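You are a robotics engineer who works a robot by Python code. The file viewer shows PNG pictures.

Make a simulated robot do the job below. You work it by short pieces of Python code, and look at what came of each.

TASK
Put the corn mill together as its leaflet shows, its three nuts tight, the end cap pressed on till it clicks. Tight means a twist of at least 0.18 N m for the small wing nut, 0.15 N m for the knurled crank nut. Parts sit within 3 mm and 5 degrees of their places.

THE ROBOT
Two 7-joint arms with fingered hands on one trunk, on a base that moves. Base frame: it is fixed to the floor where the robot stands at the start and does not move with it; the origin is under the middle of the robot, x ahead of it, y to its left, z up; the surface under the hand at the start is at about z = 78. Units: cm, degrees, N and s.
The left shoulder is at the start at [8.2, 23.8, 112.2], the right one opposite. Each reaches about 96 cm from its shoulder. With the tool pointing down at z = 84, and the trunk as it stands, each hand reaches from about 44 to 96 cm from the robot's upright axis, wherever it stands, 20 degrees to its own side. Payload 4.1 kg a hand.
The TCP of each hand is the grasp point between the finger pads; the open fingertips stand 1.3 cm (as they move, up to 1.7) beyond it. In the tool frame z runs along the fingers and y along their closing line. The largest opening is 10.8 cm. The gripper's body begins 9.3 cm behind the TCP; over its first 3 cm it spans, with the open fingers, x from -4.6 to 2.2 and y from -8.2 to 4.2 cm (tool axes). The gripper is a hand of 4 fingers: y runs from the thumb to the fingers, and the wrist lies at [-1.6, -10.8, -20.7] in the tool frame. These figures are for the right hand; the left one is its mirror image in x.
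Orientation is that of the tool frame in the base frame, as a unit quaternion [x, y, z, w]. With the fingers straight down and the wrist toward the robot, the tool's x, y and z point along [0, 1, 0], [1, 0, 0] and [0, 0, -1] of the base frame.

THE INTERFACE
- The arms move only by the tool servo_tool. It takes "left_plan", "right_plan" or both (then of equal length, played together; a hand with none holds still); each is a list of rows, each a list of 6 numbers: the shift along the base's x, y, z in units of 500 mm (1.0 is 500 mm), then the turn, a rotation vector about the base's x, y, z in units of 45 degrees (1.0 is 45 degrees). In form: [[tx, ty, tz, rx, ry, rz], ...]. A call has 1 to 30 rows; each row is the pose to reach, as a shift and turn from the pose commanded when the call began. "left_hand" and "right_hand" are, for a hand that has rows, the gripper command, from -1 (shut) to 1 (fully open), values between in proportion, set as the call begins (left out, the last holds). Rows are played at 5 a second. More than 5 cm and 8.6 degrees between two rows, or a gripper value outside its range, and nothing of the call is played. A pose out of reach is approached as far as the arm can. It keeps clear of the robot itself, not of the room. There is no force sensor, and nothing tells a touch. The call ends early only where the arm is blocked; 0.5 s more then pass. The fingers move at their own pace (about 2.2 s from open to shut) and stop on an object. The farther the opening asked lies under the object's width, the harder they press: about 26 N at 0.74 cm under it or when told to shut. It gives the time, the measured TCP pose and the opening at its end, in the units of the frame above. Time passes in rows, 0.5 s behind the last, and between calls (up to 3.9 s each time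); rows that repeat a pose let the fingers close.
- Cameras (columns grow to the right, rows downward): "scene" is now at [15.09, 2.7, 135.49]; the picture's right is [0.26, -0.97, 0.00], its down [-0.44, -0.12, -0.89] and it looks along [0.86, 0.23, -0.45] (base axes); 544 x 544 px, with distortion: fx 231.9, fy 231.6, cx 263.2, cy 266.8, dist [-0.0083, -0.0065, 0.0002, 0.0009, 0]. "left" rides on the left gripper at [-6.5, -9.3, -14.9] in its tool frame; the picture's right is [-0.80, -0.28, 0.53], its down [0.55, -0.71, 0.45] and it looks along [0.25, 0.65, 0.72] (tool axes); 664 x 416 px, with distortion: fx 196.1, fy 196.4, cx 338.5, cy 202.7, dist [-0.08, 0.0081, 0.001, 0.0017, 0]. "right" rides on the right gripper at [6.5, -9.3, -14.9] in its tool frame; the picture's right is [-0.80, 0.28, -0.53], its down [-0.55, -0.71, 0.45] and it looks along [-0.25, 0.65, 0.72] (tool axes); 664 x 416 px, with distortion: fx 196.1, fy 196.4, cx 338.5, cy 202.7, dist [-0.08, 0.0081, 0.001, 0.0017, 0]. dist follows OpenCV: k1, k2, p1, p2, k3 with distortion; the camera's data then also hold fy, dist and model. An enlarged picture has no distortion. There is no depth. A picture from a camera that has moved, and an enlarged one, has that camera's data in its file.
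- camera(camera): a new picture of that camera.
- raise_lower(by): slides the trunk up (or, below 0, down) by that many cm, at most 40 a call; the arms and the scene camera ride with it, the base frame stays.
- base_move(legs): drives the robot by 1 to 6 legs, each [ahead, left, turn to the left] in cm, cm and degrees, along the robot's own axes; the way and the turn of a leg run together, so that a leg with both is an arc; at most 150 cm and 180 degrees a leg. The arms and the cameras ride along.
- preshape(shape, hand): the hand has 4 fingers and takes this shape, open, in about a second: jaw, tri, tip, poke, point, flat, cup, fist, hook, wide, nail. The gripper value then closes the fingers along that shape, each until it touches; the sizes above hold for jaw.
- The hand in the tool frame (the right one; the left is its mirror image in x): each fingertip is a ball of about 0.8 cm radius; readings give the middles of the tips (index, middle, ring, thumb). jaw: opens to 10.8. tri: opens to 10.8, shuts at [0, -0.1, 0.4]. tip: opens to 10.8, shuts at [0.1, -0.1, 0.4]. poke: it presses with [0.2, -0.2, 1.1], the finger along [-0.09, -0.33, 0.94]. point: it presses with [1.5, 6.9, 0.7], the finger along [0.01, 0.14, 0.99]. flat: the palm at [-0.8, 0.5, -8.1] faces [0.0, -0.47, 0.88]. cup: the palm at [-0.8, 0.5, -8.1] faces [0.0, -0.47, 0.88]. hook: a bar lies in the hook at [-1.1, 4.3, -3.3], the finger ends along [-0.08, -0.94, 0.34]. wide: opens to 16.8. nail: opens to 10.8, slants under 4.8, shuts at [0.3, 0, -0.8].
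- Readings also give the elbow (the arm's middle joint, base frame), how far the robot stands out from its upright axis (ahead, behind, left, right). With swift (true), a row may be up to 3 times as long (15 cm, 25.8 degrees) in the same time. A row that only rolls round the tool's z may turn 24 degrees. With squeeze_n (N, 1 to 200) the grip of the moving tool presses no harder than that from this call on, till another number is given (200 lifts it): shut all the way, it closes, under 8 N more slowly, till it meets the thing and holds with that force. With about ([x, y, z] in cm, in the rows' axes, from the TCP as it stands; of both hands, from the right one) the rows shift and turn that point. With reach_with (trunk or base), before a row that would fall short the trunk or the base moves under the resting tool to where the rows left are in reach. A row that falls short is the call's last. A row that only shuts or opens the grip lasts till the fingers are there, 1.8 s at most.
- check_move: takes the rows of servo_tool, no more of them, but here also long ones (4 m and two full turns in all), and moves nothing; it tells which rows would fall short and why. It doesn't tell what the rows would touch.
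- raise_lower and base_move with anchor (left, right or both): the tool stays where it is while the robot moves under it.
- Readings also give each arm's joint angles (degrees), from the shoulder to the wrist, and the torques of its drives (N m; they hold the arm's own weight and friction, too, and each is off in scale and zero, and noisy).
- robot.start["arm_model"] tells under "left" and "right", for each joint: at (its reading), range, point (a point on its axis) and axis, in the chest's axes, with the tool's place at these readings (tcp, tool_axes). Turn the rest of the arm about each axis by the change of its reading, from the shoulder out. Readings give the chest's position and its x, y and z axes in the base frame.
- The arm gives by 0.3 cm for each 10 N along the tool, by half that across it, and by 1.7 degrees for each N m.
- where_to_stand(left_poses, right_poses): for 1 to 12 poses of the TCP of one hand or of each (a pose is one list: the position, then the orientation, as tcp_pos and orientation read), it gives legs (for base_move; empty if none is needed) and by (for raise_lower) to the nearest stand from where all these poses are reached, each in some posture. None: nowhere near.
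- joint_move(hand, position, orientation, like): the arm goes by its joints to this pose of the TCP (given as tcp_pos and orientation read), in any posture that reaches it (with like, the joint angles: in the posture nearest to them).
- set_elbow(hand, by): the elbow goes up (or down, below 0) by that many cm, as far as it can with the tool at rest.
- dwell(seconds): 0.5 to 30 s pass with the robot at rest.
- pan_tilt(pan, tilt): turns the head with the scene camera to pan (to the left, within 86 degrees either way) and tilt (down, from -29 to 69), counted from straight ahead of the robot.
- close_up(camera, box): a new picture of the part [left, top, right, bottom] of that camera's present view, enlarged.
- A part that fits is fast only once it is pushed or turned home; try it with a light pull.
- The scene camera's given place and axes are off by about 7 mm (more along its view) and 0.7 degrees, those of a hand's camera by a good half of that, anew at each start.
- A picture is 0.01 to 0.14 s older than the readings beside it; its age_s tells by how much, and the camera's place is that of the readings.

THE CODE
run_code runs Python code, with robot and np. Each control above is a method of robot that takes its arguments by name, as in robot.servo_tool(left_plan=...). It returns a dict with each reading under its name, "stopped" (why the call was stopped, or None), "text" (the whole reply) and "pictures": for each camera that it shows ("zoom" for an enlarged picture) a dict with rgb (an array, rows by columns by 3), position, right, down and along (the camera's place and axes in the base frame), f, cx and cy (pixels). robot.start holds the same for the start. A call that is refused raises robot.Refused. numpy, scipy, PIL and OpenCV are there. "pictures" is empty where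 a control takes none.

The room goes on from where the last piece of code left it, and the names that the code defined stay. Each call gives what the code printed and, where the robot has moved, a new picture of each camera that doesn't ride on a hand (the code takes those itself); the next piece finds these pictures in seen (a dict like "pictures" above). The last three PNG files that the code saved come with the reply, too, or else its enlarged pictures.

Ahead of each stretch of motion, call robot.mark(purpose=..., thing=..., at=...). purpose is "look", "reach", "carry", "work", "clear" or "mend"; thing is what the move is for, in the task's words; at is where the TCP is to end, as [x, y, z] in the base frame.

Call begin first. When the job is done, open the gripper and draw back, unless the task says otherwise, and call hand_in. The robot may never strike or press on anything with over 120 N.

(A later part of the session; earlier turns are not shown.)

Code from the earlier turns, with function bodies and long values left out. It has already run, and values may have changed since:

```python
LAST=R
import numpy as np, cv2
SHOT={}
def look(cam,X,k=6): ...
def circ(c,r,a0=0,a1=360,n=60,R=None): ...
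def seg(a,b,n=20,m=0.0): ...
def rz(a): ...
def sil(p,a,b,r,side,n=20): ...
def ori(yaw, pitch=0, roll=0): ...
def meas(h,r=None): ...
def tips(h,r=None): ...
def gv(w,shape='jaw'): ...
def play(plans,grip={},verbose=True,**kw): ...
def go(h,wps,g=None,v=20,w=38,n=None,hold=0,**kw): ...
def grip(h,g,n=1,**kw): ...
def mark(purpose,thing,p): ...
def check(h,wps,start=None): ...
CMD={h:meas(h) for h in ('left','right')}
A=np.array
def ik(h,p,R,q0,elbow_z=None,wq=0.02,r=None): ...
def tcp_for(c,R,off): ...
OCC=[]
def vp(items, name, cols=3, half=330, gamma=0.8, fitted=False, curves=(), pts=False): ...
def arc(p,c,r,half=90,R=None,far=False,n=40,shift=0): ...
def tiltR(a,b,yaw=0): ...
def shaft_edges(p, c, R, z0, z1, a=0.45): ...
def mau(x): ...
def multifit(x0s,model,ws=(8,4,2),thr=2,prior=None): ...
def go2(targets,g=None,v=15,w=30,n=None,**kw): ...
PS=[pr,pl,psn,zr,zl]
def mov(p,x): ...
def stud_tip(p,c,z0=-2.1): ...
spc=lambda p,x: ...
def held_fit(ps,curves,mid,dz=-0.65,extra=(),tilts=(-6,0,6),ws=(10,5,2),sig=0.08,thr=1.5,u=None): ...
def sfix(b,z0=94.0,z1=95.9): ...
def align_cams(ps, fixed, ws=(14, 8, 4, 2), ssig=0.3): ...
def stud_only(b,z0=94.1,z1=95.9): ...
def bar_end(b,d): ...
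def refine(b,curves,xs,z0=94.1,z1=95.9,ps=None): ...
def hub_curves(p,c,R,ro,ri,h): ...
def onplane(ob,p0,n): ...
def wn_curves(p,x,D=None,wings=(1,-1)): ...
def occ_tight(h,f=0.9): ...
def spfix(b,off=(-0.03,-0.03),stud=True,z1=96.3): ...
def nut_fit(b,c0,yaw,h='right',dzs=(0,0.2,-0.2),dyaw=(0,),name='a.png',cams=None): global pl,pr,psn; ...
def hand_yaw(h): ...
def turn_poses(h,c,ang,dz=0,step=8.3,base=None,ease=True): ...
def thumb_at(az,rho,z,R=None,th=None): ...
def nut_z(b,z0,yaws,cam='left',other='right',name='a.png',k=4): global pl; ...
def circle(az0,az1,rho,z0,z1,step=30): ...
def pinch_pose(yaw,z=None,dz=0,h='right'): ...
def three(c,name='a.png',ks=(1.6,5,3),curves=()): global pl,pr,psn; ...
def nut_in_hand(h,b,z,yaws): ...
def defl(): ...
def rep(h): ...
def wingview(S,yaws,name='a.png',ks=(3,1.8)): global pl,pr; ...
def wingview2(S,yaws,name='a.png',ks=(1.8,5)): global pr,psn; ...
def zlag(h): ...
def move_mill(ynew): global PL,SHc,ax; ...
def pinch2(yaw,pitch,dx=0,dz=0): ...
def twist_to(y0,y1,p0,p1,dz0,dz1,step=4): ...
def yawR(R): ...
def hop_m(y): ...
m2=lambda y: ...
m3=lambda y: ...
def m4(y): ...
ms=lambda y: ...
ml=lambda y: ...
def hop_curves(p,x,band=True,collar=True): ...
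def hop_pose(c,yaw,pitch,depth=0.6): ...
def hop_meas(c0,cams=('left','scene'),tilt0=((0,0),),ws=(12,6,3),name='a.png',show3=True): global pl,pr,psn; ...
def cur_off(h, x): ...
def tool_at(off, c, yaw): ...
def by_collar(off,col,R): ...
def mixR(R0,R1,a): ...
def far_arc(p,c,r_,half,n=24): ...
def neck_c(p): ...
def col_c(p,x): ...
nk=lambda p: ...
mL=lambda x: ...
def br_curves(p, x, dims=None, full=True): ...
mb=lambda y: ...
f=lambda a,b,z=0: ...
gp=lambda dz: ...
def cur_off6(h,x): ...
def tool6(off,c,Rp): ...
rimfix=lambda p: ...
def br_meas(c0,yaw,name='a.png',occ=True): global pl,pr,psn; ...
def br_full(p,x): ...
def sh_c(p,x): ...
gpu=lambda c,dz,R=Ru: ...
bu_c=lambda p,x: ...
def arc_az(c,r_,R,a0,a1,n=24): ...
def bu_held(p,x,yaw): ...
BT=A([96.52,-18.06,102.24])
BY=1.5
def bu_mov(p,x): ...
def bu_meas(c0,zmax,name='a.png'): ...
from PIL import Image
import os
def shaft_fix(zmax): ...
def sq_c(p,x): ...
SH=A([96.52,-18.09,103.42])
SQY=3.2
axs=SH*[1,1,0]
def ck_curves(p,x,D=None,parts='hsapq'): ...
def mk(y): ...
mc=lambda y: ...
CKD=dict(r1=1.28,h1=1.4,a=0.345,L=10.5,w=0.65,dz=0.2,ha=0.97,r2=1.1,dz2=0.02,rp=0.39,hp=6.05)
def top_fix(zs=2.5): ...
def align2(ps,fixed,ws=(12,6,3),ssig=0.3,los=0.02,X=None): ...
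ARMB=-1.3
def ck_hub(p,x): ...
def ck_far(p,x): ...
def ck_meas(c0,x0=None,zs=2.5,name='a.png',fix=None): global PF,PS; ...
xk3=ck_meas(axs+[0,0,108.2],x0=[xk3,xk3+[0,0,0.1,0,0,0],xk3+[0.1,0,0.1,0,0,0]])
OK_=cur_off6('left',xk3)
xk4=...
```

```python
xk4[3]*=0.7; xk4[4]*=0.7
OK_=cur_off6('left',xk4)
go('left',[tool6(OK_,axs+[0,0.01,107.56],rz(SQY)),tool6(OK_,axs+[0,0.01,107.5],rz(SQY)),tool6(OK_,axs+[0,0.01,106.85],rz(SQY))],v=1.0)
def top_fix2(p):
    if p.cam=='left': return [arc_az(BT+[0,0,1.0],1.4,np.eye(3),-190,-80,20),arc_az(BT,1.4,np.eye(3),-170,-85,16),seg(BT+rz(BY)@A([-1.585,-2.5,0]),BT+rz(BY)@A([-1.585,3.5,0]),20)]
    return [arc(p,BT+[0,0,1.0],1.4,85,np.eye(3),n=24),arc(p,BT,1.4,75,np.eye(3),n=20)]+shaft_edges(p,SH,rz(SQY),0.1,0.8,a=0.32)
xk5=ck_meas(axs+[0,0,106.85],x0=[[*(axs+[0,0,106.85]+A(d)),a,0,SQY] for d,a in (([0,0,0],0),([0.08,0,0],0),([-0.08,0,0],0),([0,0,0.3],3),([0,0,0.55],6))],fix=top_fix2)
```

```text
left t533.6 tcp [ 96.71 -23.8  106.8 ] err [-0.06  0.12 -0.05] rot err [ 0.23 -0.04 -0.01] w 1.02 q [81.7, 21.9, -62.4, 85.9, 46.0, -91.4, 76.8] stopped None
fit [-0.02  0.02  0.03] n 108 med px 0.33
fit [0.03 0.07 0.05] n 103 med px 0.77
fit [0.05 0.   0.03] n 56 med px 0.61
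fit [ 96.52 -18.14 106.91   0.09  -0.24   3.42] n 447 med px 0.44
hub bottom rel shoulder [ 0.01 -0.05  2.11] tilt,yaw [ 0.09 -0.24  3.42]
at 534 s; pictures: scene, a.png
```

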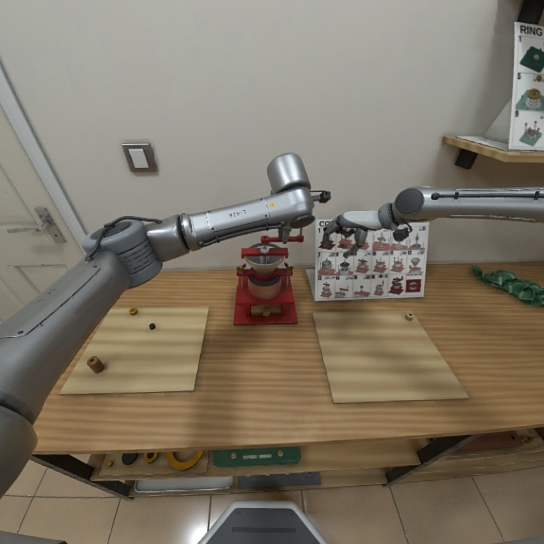

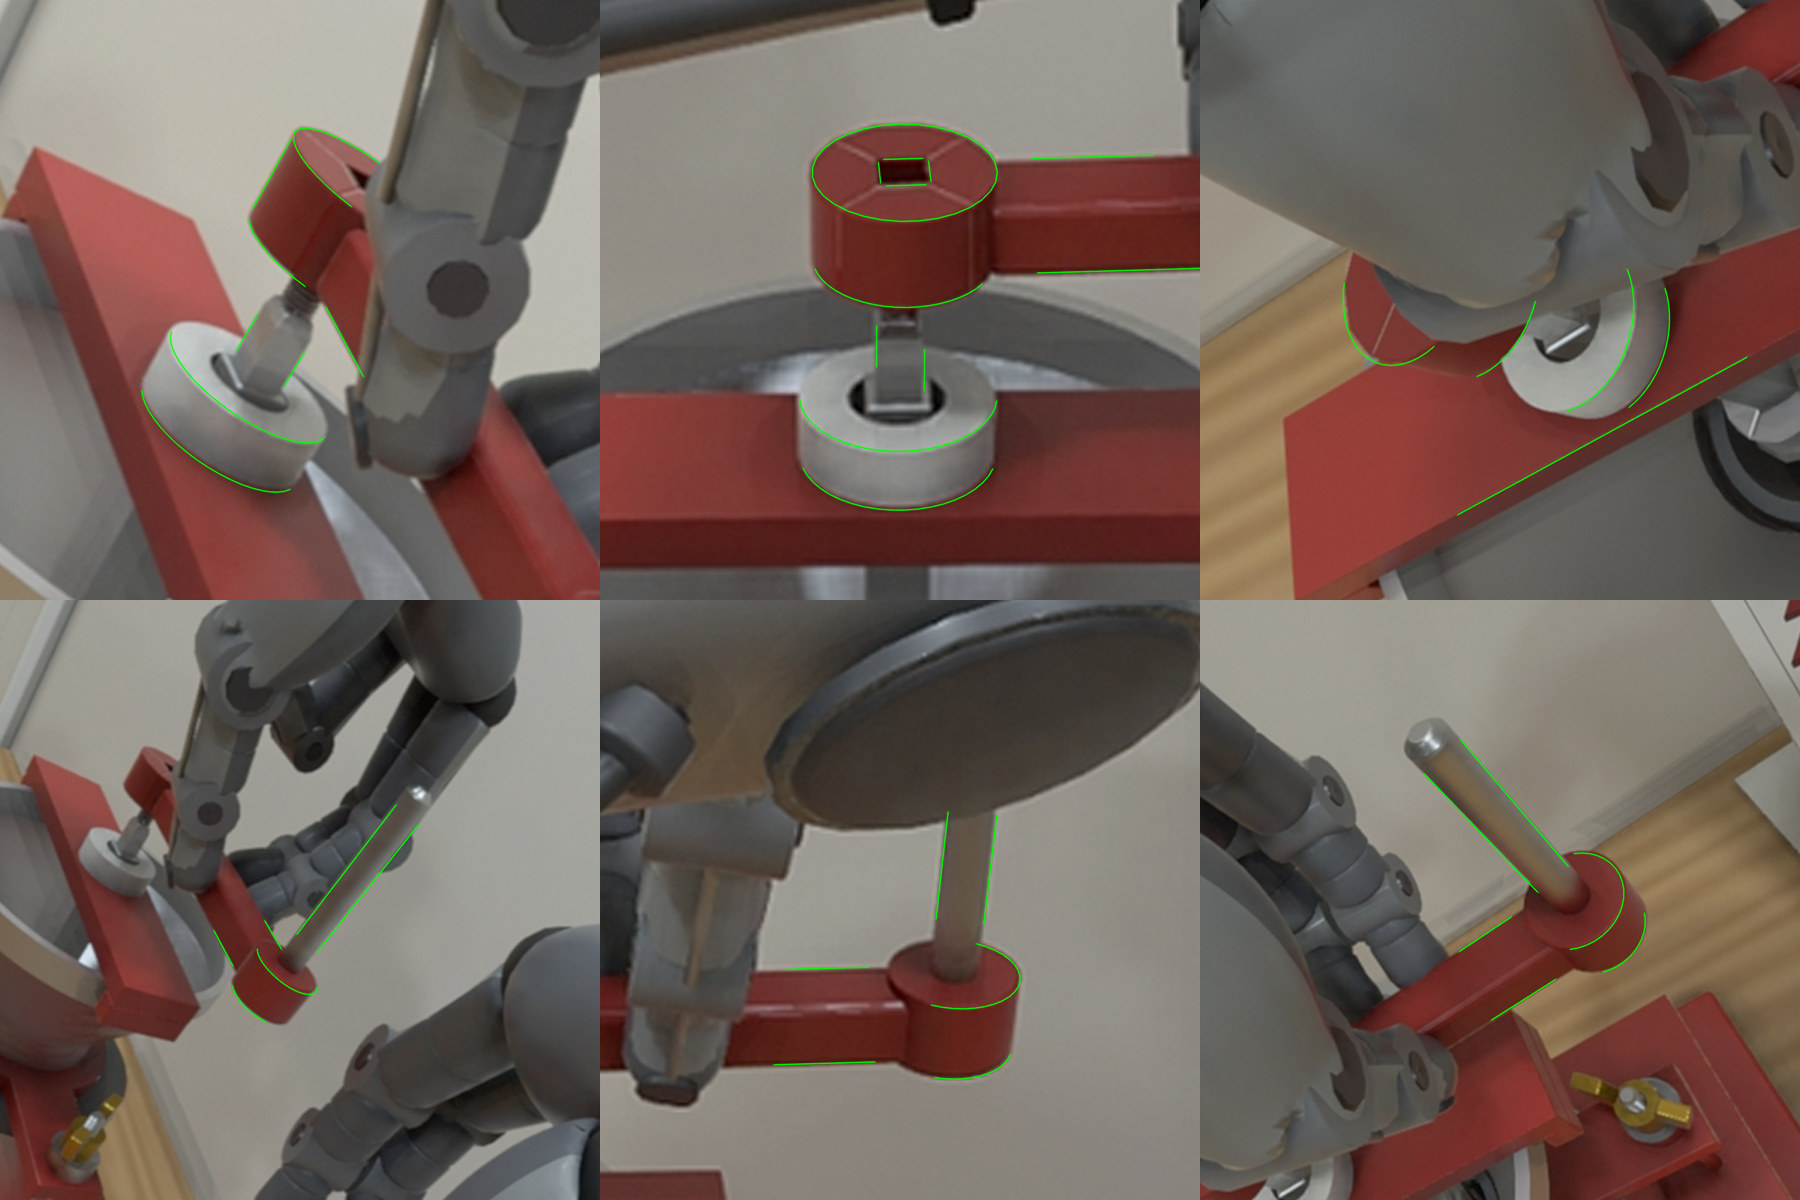

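```python
p,R=CMD['left']
go('left',[(p+[0,0.03,-0.7],R),(p+[0,0.03,-2.13],R)],v=1.6); print(LAST['left_fingertips'])
def top_fix3(p):
    if p.cam=='left': return [arc_az(BT,1.4,np.eye(3),-200,-120,16),seg(BT+rz(BY)@A([-1.585,-2.5,0]),BT+rz(BY)@A([-1.585,6.5,0]),20),seg(BT+rz(BY)@A([-1.4,7.16,0]),BT+rz(BY)@A([1.4,7.16,0]),10),seg(BT+rz(BY)@A([-1.4,-7.16,0]),BT+rz(BY)@A([0,-7.16,0]),10)]
    return [arc_az(BT,1.4,np.eye(3),*((110,250) if p.cam=='scene' else (165,240)),20),seg(BT+rz(BY)@A([-1.585,-2.5,0]),BT+rz(BY)@A([-1.585,6.5,0]),20),seg(BT+rz(BY)@A([-1.4,7.16,0]),BT+rz(BY)@A([0.5,7.16,0]),10),seg(BT+rz(BY)@A([-1.4,-7.16,0]),BT+rz(BY)@A([1.0,-7.16,0]),10)]
xk6=ck_meas(axs+[0,0,104.8],x0=[[*(axs+[0,0,104.8]+A(d)),a,0,SQY] for d,a in (([0,0,0],0),([0,0,0.3],3),([0,0,0.6],6),([0,0,1.0],9))],fix=top_fix3)
```

```text
left t535.9 tcp [ 96.58 -23.8  104.78] err [-0.18  0.1   0.06] rot err [ 0.23 -0.04 -0.01] w 1.16 q [79.9, 21.6, -63.3, 86.1, 44.4, -90.3, 77.3] stopped None
[[-1.01, 1.25, 0.38], [0.96, 1.11, 0.29], [2.63, -0.48, -7.0], [-0.04, -1.31, 0.34]]
fit [ 0.02 -0.03 -0.04] n 60 med px 0.47
fit [0.02 0.02 0.04] n 61 med px 0.30
fit [-0.07  0.11 -0.16] n 58 med px 0.48
fit [ 96.57 -18.13 104.85   0.31   1.95   2.82] n 428 med px 0.44
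hub bottom rel shoulder [ 0.   -0.03  0.05] tilt,yaw [0.31 1.95 2.82]
at 536 s; pictures: scene, a.png
```

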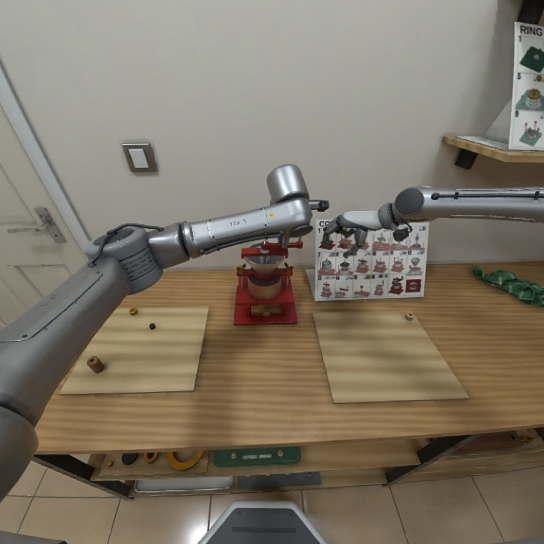

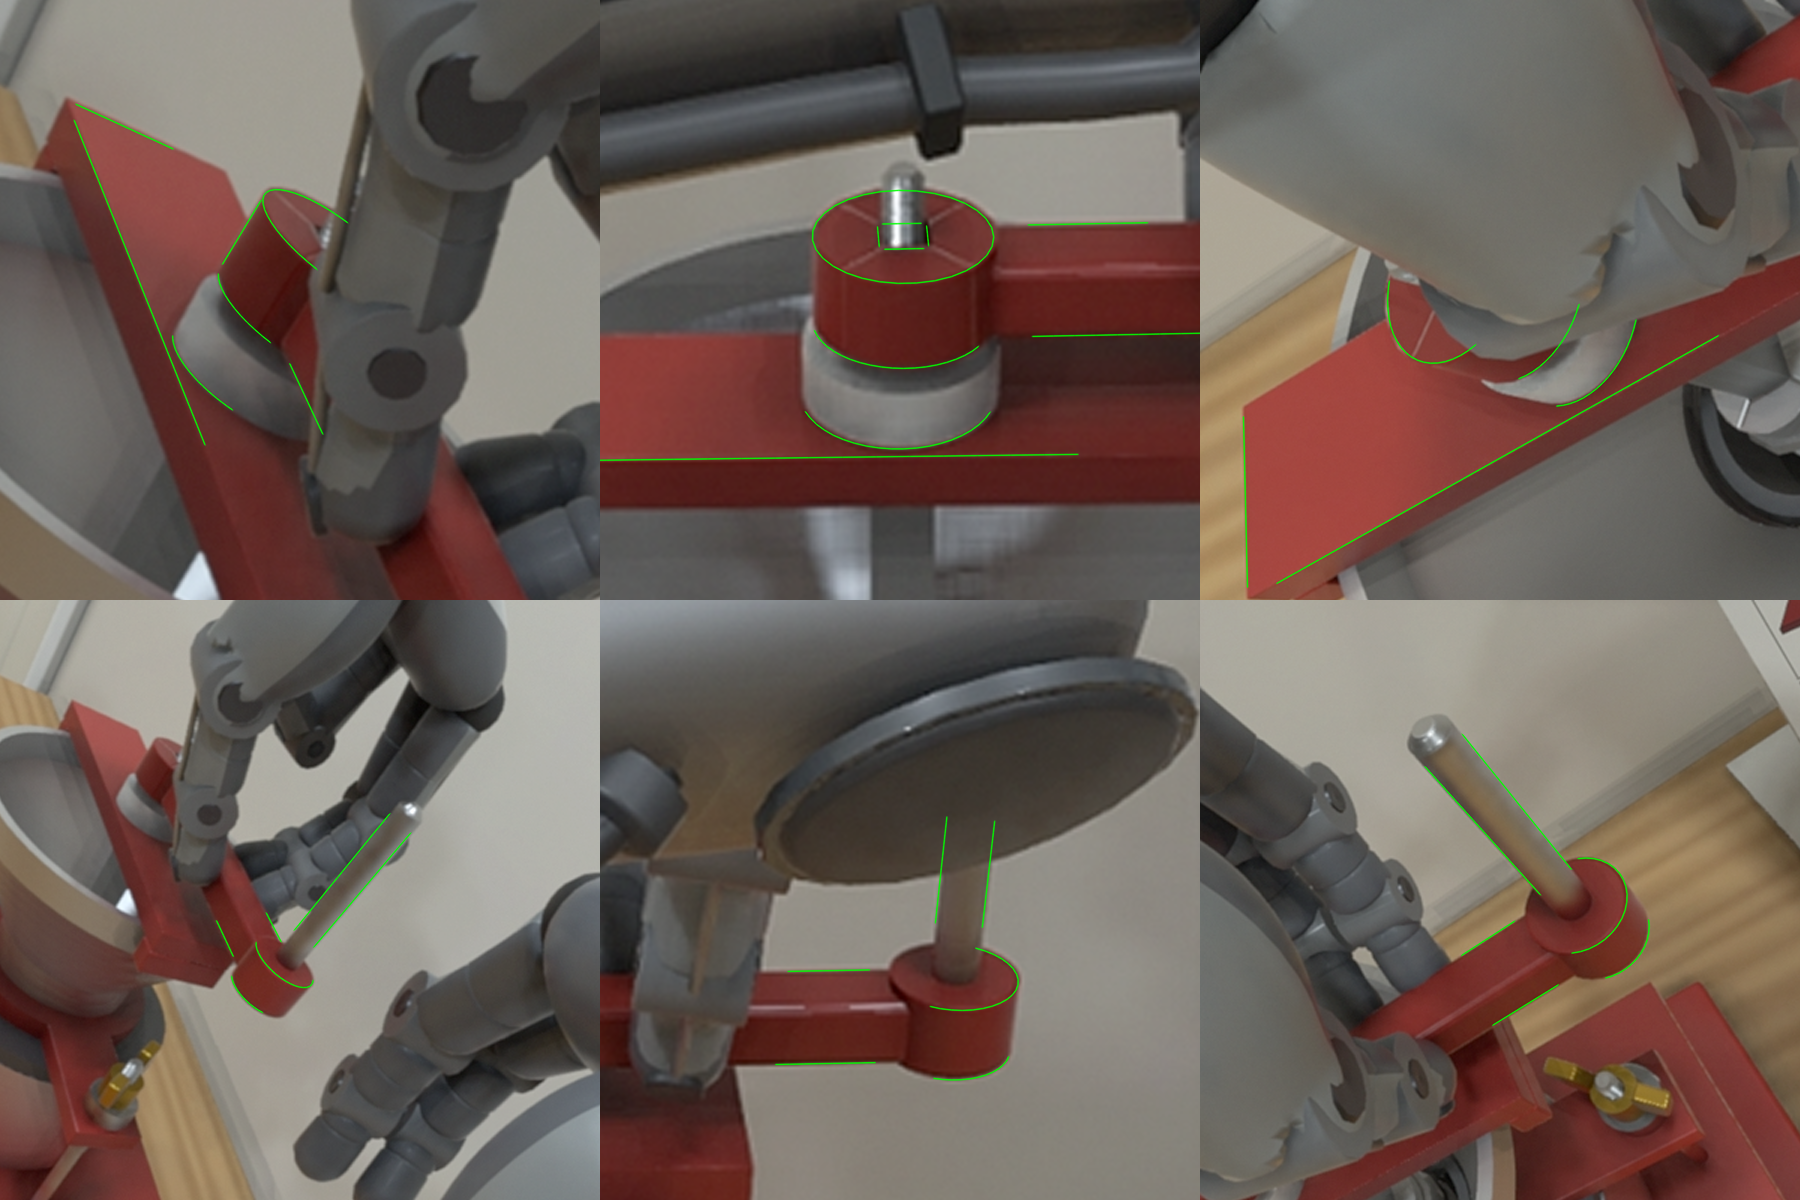

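```python
p,R=CMD['left']
KN=A([91.36,28.36,80.3])
Rn=ori(15,0,0)
w=[(p+[0,0.3,2.8],R),(p+[-0.3,3,5.2],R),(A([94,3,104]),ori(8,0)),(A([91.6,25,88]),Rn),gpu(KN,2.2,Rn)]
c=check('left',w); print(c['text'][:60])
mark('clear','crank',p+[0,3,5])
play({'left':[(p,R)]*2},{'left':gv(4.4,'tri')},squeeze_n=200)
mark('reach','knurled nut',gpu(KN,-0.4,Rn)[0])
go('left',w,v=24)
pl=look('left',KN,6); psn=look('scene',KN,6)
vp([(pl,KN,1.8),(psn,KN,5)],'a.png',half=330,curves=[circ(KN,1.3),circ(KN,0.33),circ(KN-[0,0,1.4],1.3)])
cc=SH+[0,-5,2.5]; pr=look('right',cc,3); ps2=look('scene',cc,6)
vp([(pr,cc,1.6),(ps2,cc,2.6)],'b.png',half=450)
```

```text
5 rows: every row is in reach
left fingertips at the last pose, as now bent (base frame): [[76.0, 60.0, 82.5], [74.9, 61.5, 82.6], [72.4, 61.9, 90.0], [73.4, 59.3, 82.6]]
every row is in reach
left fingertips at the last pose, as n
left t537.6 tcp [ 96.61 -23.81 104.77] err [-0.15  0.09  0.05] rot err [ 0.23 -0.04 -0.01] w 4.45 q [79.9, 21.6, -63.3, 86.0, 44.4, -90.2, 77.3] stopped None
left t541.9 tcp [91.25 28.49 82.91] err [-0.16  0.12  0.03] rot err [ 0.08 -0.09 -0.09] w 4.5 q [35.4, 66.8, -53.3, 95.6, 36.7, -53.1, 64.6] stopped None
at 542 s; pictures: scene, a.png, b.png
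```

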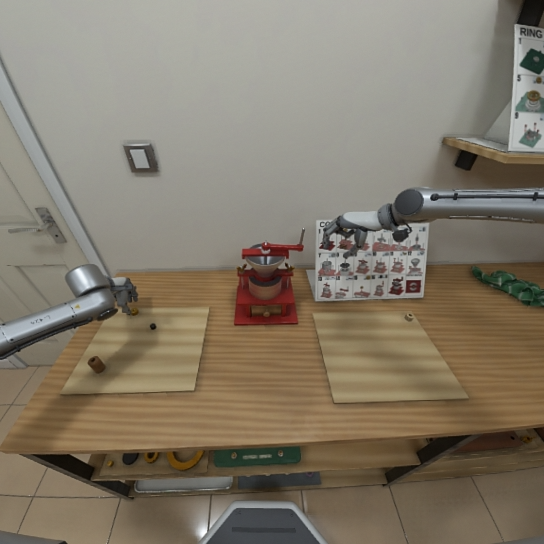

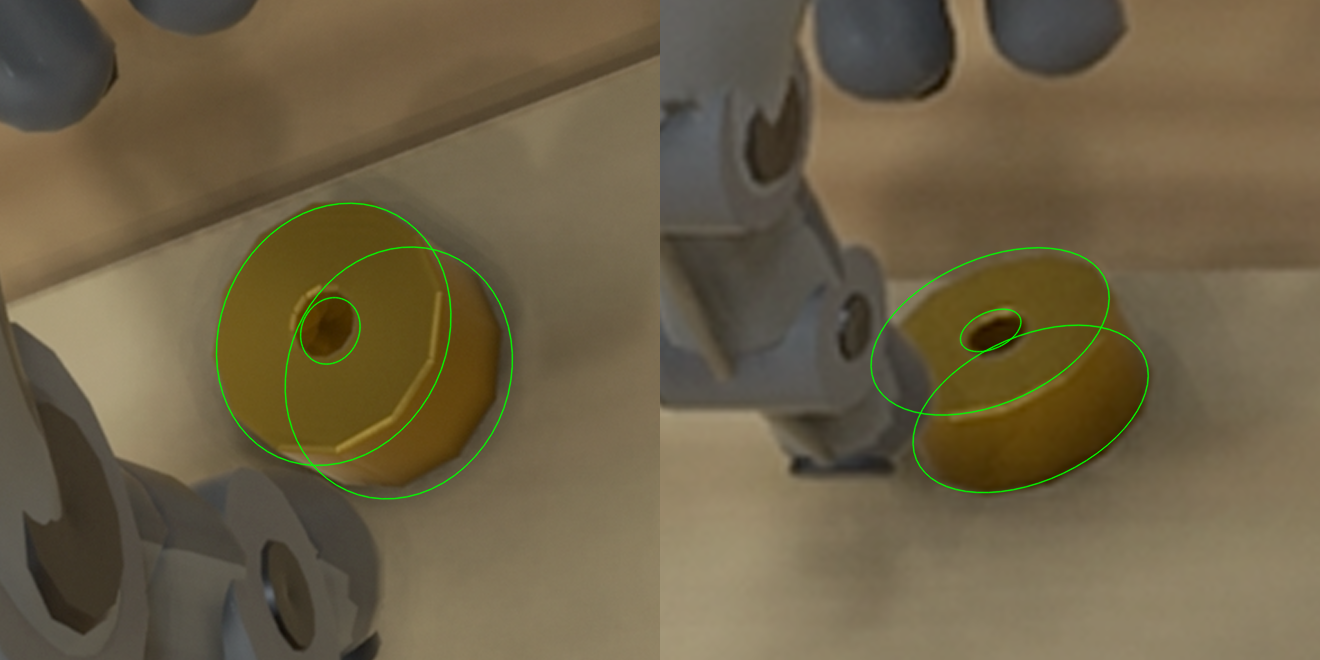

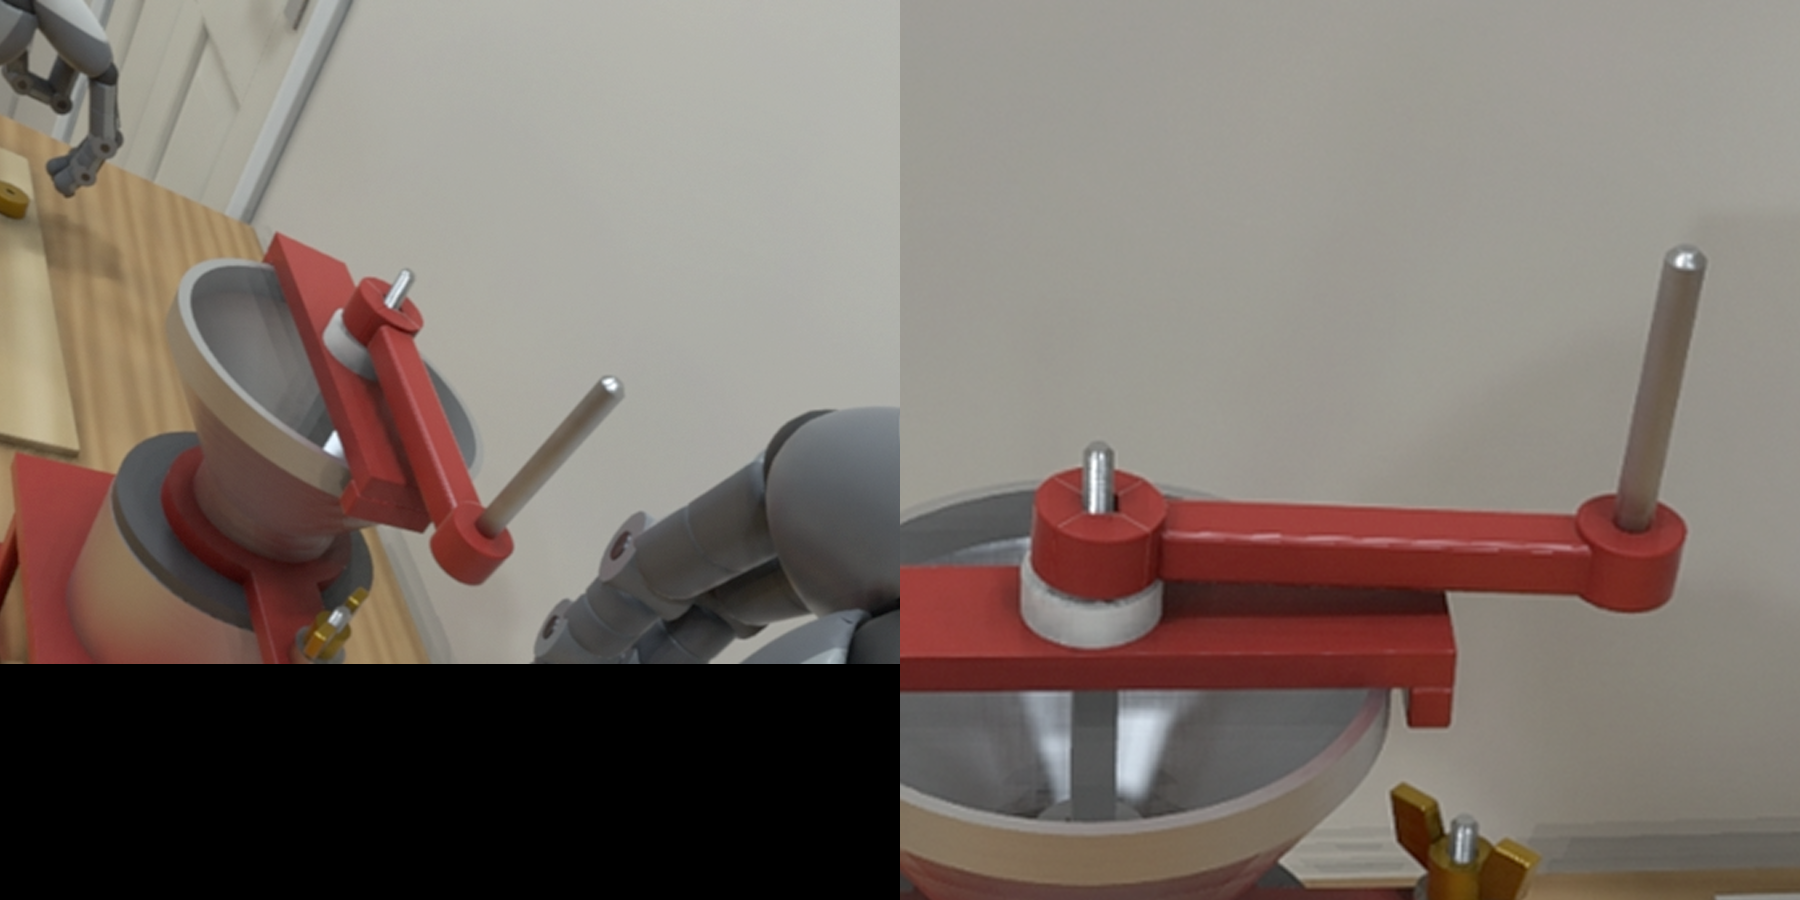

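```python
OCC.clear()
def ck_all(p,x):
    c=A(x[:3]); R=tiltR(x[3],x[4])@rz(x[5]); z=R[:,2]; f=lambda a,b,z=0:c+R@A([a,b,z]); c2=f(0,-10.5,-0.02)
    out=[circ(c,1.27,R=R,n=32),arc_az(c-z*1.38,1.27,R,150,235,14),seg(f(0.62,-1.8,-0.22),f(0.62,-9,-0.22),30),seg(f(-0.62,-1.8,ARMB),f(-0.62,-9,ARMB),30),arc_az(c2,1.09,R,150,330,20),arc_az(f(0,-10.5,-1.38),1.09,R,160,250,12)]
    return out+[sil(p,c2+z*1.0,c2+z*5.5,0.39,s) for s in (1,-1)]
align2([pr,ps2],top_fix3,X=SH)
xk7=multifit([[96.55,-18.15,104.82,a,0,y_] for a in (2.5,4) for y_ in (2,3.5)],lambda x:[(p,c) for p in (pr,ps2) for c in ck_all(p,x)],ws=(12,6,3))
vp([(pr,cc,1.6),(ps2,cc,2.6)],'b.png',half=450,fitted=True)
Rk7=tiltR(xk7[3],xk7[4])@rz(xk7[5]); PH=A(xk7[:3])+Rk7@A([0,-10.5,-0.7]); print('pin hub',PH)
occ_tight('left',1.0)
kn_c=lambda p,x:[circ(A(x[:3]),1.24,R=tiltR(x[3],x[4]),n=36),circ(A(x[:3]),0.35,R=tiltR(x[3],x[4]),n=16),arc(p,A(x[:3])-tiltR(x[3],x[4])[:,2]*1.36,1.24,60,np.eye(3),n=20)]
xn=multifit([[*KN,0,0]],lambda x:[(pl,c) for c in kn_c(pl,x)],ws=(10,5,2),prior=lambda x:[x[3]/0.2,x[4]/0.2])
print((tips('left')-xn[:3])@rz(15))
print(ori(0,0,45))
q0=[78.8,29.7,-59.7,93.4,47.2,-90.8,73.3]
for seq in ((0,20,35,45,55),(0,-30,-60,-90,-105,-120,-135)):
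    q=q0
    for yw in seq:
        q,e1,e2,el=ik('left',axs+[0,0,106.2],ori(yw,0,0),q); print(yw,np.round(q),round(e1,2),round(e2,1),np.round(el))
q=LAST['right_joint angles']
for yw,rl in ((20,40),(0,45),(0,-45),(20,-40)):
    qq,e1,e2,el=ik('right',PH+[1.1,0,0.5],ori(yw,0,rl),q); print('R',yw,rl,np.round(qq),round(e1,2),round(e2,1),np.round(el))
```

```text
fit [ 0.04 -0.01  0.02] n 58 med px 0.21
fit [0.01 0.01 0.02] n 60 med px 0.38
fit [ 96.57 -18.29 104.67   4.36   0.09   3.05] n 354 med px 0.24
pin hub [ 97.13 -28.69 103.18]
fit [91.33 28.29 80.54 -0.01  0.01] n 73 med px 0.64
[[ 2.83 -0.77  1.99]
 [ 2.98  1.09  2.04]
 [-0.86  2.88  8.38]
 [-3.06  0.37  2.13]]
[[ 0.    1.    0.  ]
 [ 0.71  0.    0.71]
 [ 0.71  0.   -0.71]]
0 [ 78.  29. -61.  92.  46. -89.  73.] 0.0 0.0 [ 70.  12. 118.]
20 [  79.   24.  -62.   87.   44. -101.   89.] 0.0 0.0 [ 70.   9. 118.]
35 [  81.   19.  -61.   81.   43. -109.  100.] 0.0 0.0 [ 70.   6. 118.]
45 [  82.   16.  -61.   76.   43. -114.  107.] 0.0 0.0 [ 70.   3. 118.]
55 [  86.   16.  -66.   71.   52. -115.  118.] 0.0 0.0 [ 70.   2. 121.]
0 [ 78.  29. -61.  92.  46. -89.  73.] 0.0 0.0 [ 70.  12. 118.]
-30 [ 75.  33. -57.  92.  58. -74.  42.] 0.0 0.0 [ 69.  16. 118.]
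-60 [ 75.  32. -50.  84.  77. -70.   1.] 0.0 0.0 [ 69.  15. 118.]
-90 [ 78.  26. -43.  66.  93. -82. -39.] 0.0 0.0 [ 70.  11. 119.]
-105 [ 82.  21. -42.  52.  98. -91. -59.] 0.0 0.0 [ 70.   7. 121.]
-120 [  92.   11.  -38.   23.   96. -102.  -85.] 0.02 0.0 [ 70.  -2. 125.]
-135 [  93.    8.  -35.   21.   91. -109.  -98.] 1.49 2.3 [ 70.  -3. 125.]
R 20 40 [ 93.  54. -97.  82. 140. -27.  11.] 0.0 0.0 [ 64. -60. 131.]
R 0 45 [ 109.   51. -123.   92.  164.    0.   15.] 0.0 0.0 [ 64. -57. 138.]
R 0 -45 [ 110.   23. -121.   86.   69.  -79.   74.] 0.0 0.0 [ 68. -39. 136.]
R 20 -40 [  98.   38. -104.   98.   47.  -76.   62.] 0.0 0.0 [ 69. -50. 131.]
at 542 s; pictures: b.png
```

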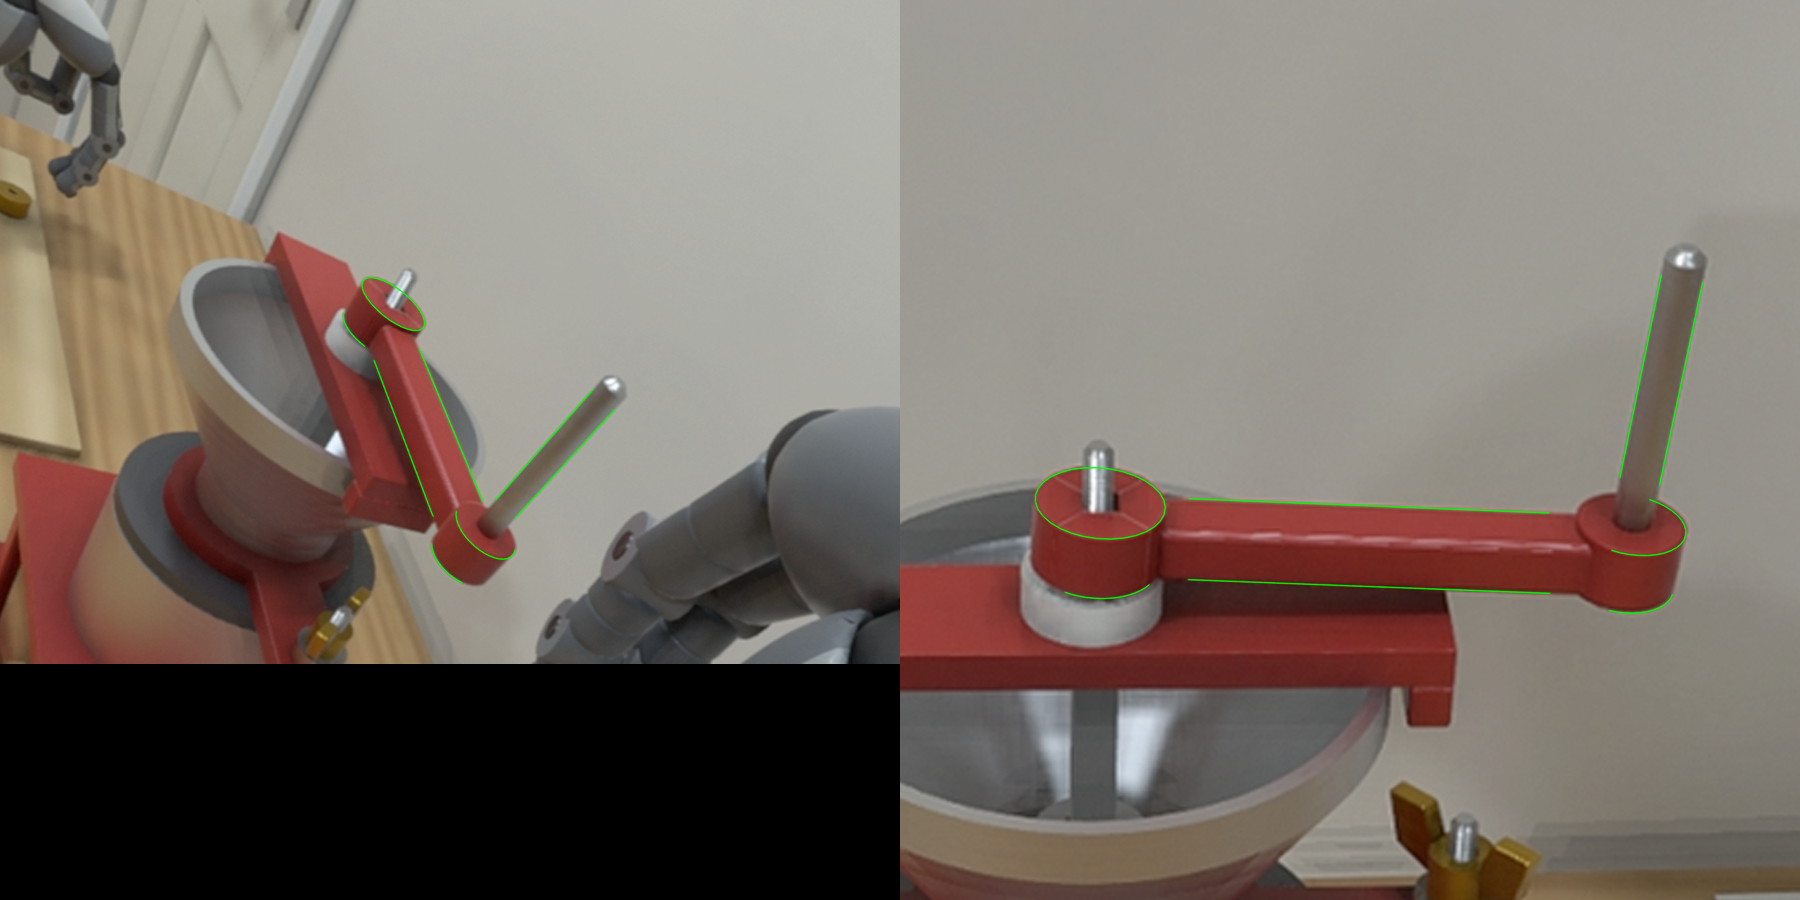

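```python
THs=A([95.08,-28.72,103.7]); THR=[-0.27,-3.15,0.31]
q=LAST['right_joint angles']
lc=[axs+[0,0,106.2]+ori(yw,0,0)@A([-6.9,-10.2,-16]) for yw in (35,20,0,-20)]
for yw,pt,rl in ((20,0,40),(15,20,35),(25,20,30),(10,25,25),(20,30,20),(25,15,45),(30,25,35)):
    R=ori(yw,pt,rl); p=tcp_for(THs,R,THR)
    qq,e1,e2,el=ik('right',p,R,q); cam=p+R@A([6.9,-10.2,-16])
    print((yw,pt,rl),np.round(qq),round(e1,2),'elbow',np.round(el),'cam',np.round(cam,1),'d %.1f'%min(np.linalg.norm(cam-c) for c in lc),'idx',np.round(p+R@A([0.9,3.05,0.4]),1),'mid',np.round(p+R@A([-1,3.05,0.4]),1))
```

```text
(20, 0, 40) [ 94.  54. -98.  82. 140. -25.  13.] 0.0 elbow [ 65. -60. 131.] cam [ 90.2 -35.8 120.8] d 6.7 idx [100.6 -25.7 104.4] mid [101.1 -27.1 103.2]
(15, 20, 35) [ 102.   57. -112.   97.  154.    6.   -7.] 0.0 elbow [ 63. -61. 135.] cam [ 83.8 -35.3 117.7] d 10.2 idx [100.2 -26.3 106.4] mid [101.  -27.7 105.4]
(25, 20, 30) [  98.   58. -105.   95.  142.   -3.   -5.] 0.0 elbow [ 63. -62. 134.] cam [ 84.4 -35.8 117.9] d 10.1 idx [ 99.8 -25.4 106.3] mid [100.7 -26.7 105.4]
(10, 25, 25) [ 118.   47. -134.  104.  164.   27.   -6.] 0.0 elbow [ 63. -53. 143.] cam [ 81.4 -31.5 116.9] d 9.7 idx [100.3 -26.7 106.7] mid [100.9 -28.3 106. ]
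(20, 30, 20) [ 109.   55. -119.  103.  164.   21.  -26.] 0.0 elbow [ 63. -59. 139.] cam [ 80.6 -32.8 115.6] d 11.7 idx [ 99.6 -25.9 107.1] mid [100.5 -27.4 106.5]
(25, 15, 45) [ 79.  57. -78.  83. 145. -25.  -9.] 0.0 elbow [ 63. -64. 124.] cam [ 87.7 -39.3 117.9] d 11.5 idx [100.  -25.5 106. ] mid [100.8 -26.5 104.7]
(30, 25, 35) [ 78.  59. -78.  90. 138. -17. -15.] 0.0 elbow [ 62. -65. 125.] cam [ 84.9 -38.6 116.6] d 12.8 idx [ 99.2 -25.2 106.9] mid [100.4 -26.3 105.9]
at 542 s; pictures: none, as the robot has not moved
```

```python
kn_c=lambda p,x:[circ(A(x[:3]),1.265,R=tiltR(x[3],x[4]),n=36),circ(A(x[:3]),0.36,R=tiltR(x[3],x[4]),n=16),arc(p,A(x[:3])-tiltR(x[3],x[4])[:,2]*1.36,1.265,60,np.eye(3),n=20)]
xn=multifit([[KN[0],KN[1],80.2,0,0]],lambda x:[(pl,c) for c in kn_c(pl,x)],ws=(10,5,2),prior=lambda x:[x[3]/0.2,x[4]/0.2,(x[2]-80.2)/0.01])
pm,Rm=meas('left'); p,R=CMD['left']
pg=p+(tcp_for(A(xn[:3])+[0,0,-0.47],R,[0,-0.17,0.38])-pm); print(pg-p)
go('left',[(pg,R)],v=7)
grip('left',-1,squeeze_n=10); print(LAST['left_fingertips'],LAST['left_width'])
mark('carry','knurled nut',SH+[0,0,2.9])
go('left',[(pg+[0.1,-0.8,3.5],R)],v=9); print(LAST['left_fingertips'],LAST['left_width'])
c0=A(xn[:3])+[0.1,-0.8,3.5]
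pl=look('left',c0,6); psn=look('scene',c0,6); OCC.clear()
def kn_held(p,x,yaw):
    c=A(x[:3]); R=tiltR(x[3],x[4]); out=[circ(c,0.36,R=R,n=20),arc_az(c,1.265,R,yaw-130,yaw+120,40)]
    if p.cam=='left': out.append(arc_az(c-R[:,2]*1.36,1.265,R,yaw-110,yaw-50,12))
    return out
mid=tips('left')[[0,1,3]]; mid=(mid[0]+mid[1])/4+mid[2]/2
xn2=multifit([[*(mid+[0,0,dz]),a,b] for dz in (0.35,0.55) for a in (-6,0,6) for b in (-6,0,6)],lambda x:[(pl,c) for c in kn_held(pl,x,15)],ws=(14,7,3),thr=1.5)
vp([(pl,c0,1.8),(psn,c0,5)],'a.png',half=330,curves=kn_held(pl,xn2,15))
print((tips('left')-xn2[:3])@rz(15))
```

```text
fit [91.48 28.46 80.2  -0.11  0.1 ] n 75 med px 0.61
[ 0.4   0.01 -2.8 ]
left t543.2 tcp [91.71 28.37 80.12] err [-0.1  -0.01  0.04] rot err [-0.08  0.09 -0.35] w 4.5 q [34.6, 63.9, -53.8, 91.6, 34.7, -51.0, 64.3] stopped None
left t544.9 tcp [91.71 28.41 80.13] err [-0.1   0.02  0.05] rot err [ 0.08 -0.09 -0.19] w 1.82 q [34.5, 63.9, -53.8, 91.6, 34.7, -51.0, 64.3] stopped None
[[-1.02, 1.34, 0.49], [1.02, 1.58, 0.38], [2.69, -0.8, -6.13], [0.14, -2.14, 0.22]] 1.82
left t546.0 tcp [91.83 27.67 83.59] err [-0.08  0.08  0.01] rot err [ 0.16 -0.01 -0.19] w 1.76 q [37.0, 66.8, -54.1, 96.1, 37.2, -54.3, 65.2] stopped None
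[[-0.97, 1.19, 0.38], [0.87, 1.56, 0.38], [2.72, -0.63, -7.07], [0.14, -2.01, 0.36]] 1.76
fit [91.89 27.9  83.34  0.12  1.03] n 59 med px 0.63
[[ 1.07 -1.19 -0.13]
 [ 1.44  0.65 -0.13]
 [-0.75  2.49  7.33]
 [-2.13 -0.07 -0.11]]
at 546 s; pictures: scene, a.png
```

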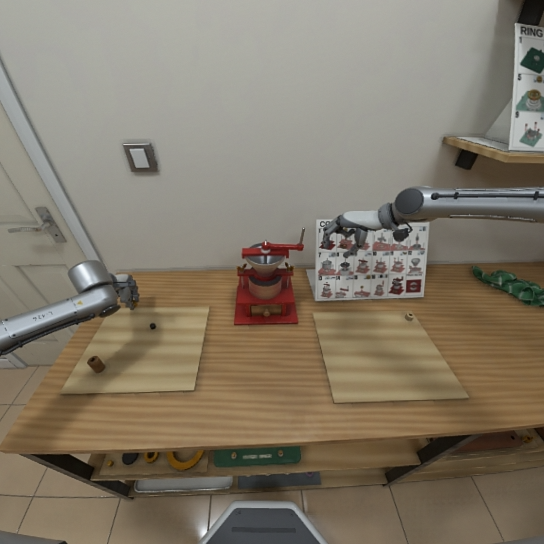

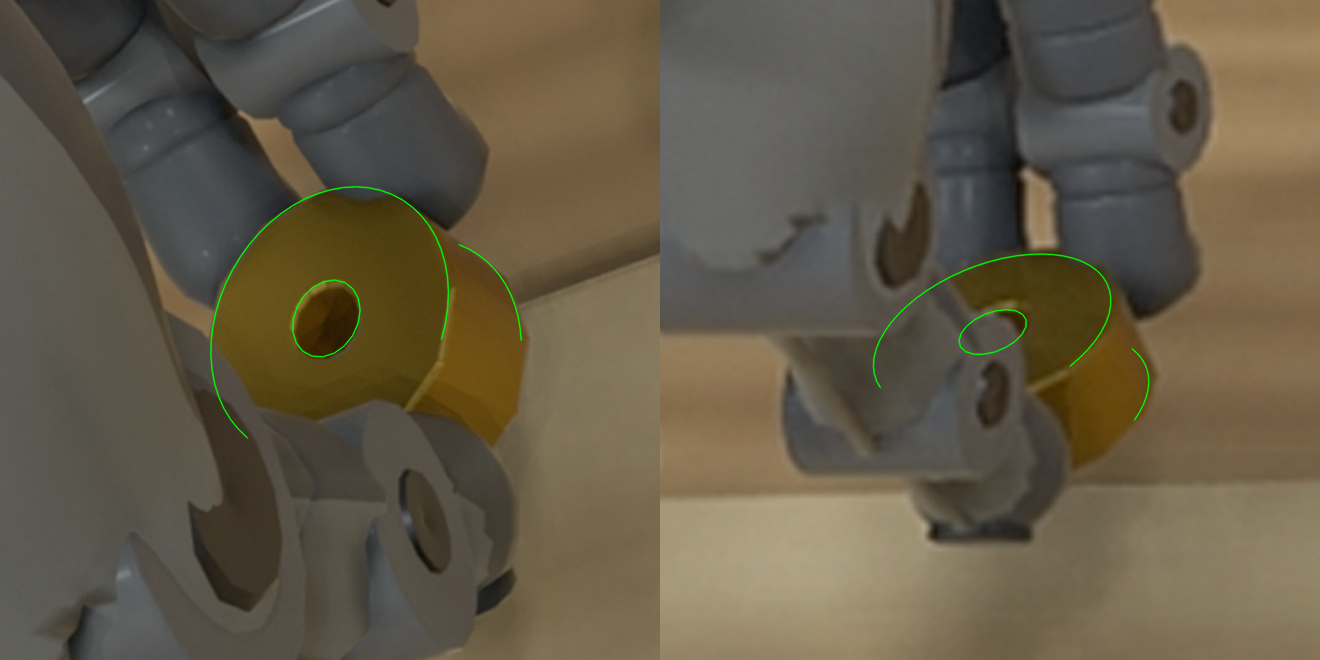

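```python
xn2=multifit([[*(mid+[0,0,0.42]),0,0]],lambda x:[(pl,c) for c in kn_held(pl,x,15)],ws=(14,7,3),thr=1.5,prior=lambda x:[(x[2]-mid[2]-0.42)/0.01,x[3]/0.5,x[4]/0.5])
xn2[3:]=0
ON=cur_off('left',xn2); print(ON[0])
TIP=A([96.54,-18.22,106.02]); axt=TIP*[1,1,0]
wl=[tool_at(ON,[92,18,96],18),tool_at(ON,[94.5,-4,108],26),tool_at(ON,axt+[-0.2,3.5,109.3],30),tool_at(ON,axt+[0,0,108.0],30)]
Rs=ori(25,15,45); ps_=tcp_for(THs+[-0.5,0,0],Rs,THR)
wr=[(ps_+[-0.6,-6,1.2],ori(35,15,32)),(ps_+[-0.2,-2.5,0.3],Rs),(ps_,Rs)]
for h,w in (('left',wl),('right',wr)):
    c=check(h,w); print(c['text'][:60])
go2({'left':wl,'right':wr},{},v=20)
print(tips('right'))
three(axt+[0,0,106.3],'a.png',ks=(2.2,4.5,1.5))
```

```text
fit [91.73 27.74 83.64 -0.49  1.74] n 62 med px 0.65
[ 0.2  -0.13 -0.06]
4 rows: every row is in reach
left fingertips at the last pose, as now bent (base frame): [[98.1, 19.0, 107.5], [96.8, 20.4, 107.5], [94.1, 19.8, 114.9], [95.3, 17.1, 107.6]]
every row is in reach
left fingertips at the last pose, as n
4 rows: every row is in reach
right fingertips at the last pose, as now bent (base frame): [[101.8, 13.0, 106.0], [102.9, 12.2, 104.9], [104.0, 4.9, 107.0], [98.5, 8.1, 103.8]]
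every row is in reach
right fingertips at the last pose, as 
left t550.2 tcp [ 96.71 -18.32 108.03] err [-0.05  0.01  0.09] rot err [ 0.16  0.01 -0.14] w 1.68 q [85.4, 24.0, -66.9, 85.1, 50.4, -104.3, 100.5] stopped None
right t550.2 tcp [ 97.22 -27.5  104.96] err [-0.03  0.    0.05] rot err [ 0.34  0.08 -0.02] w 4.6 q [76.5, 57.8, -74.8, 87.2, 137.1, -24.1, -2.4] stopped None
[[ 99.44 -25.36 106.05]
 [100.23 -26.54 104.85]
 [ 98.51 -33.68 106.96]
 [ 94.56 -28.74 103.79]]
at 550 s; pictures: scene, a.png
```

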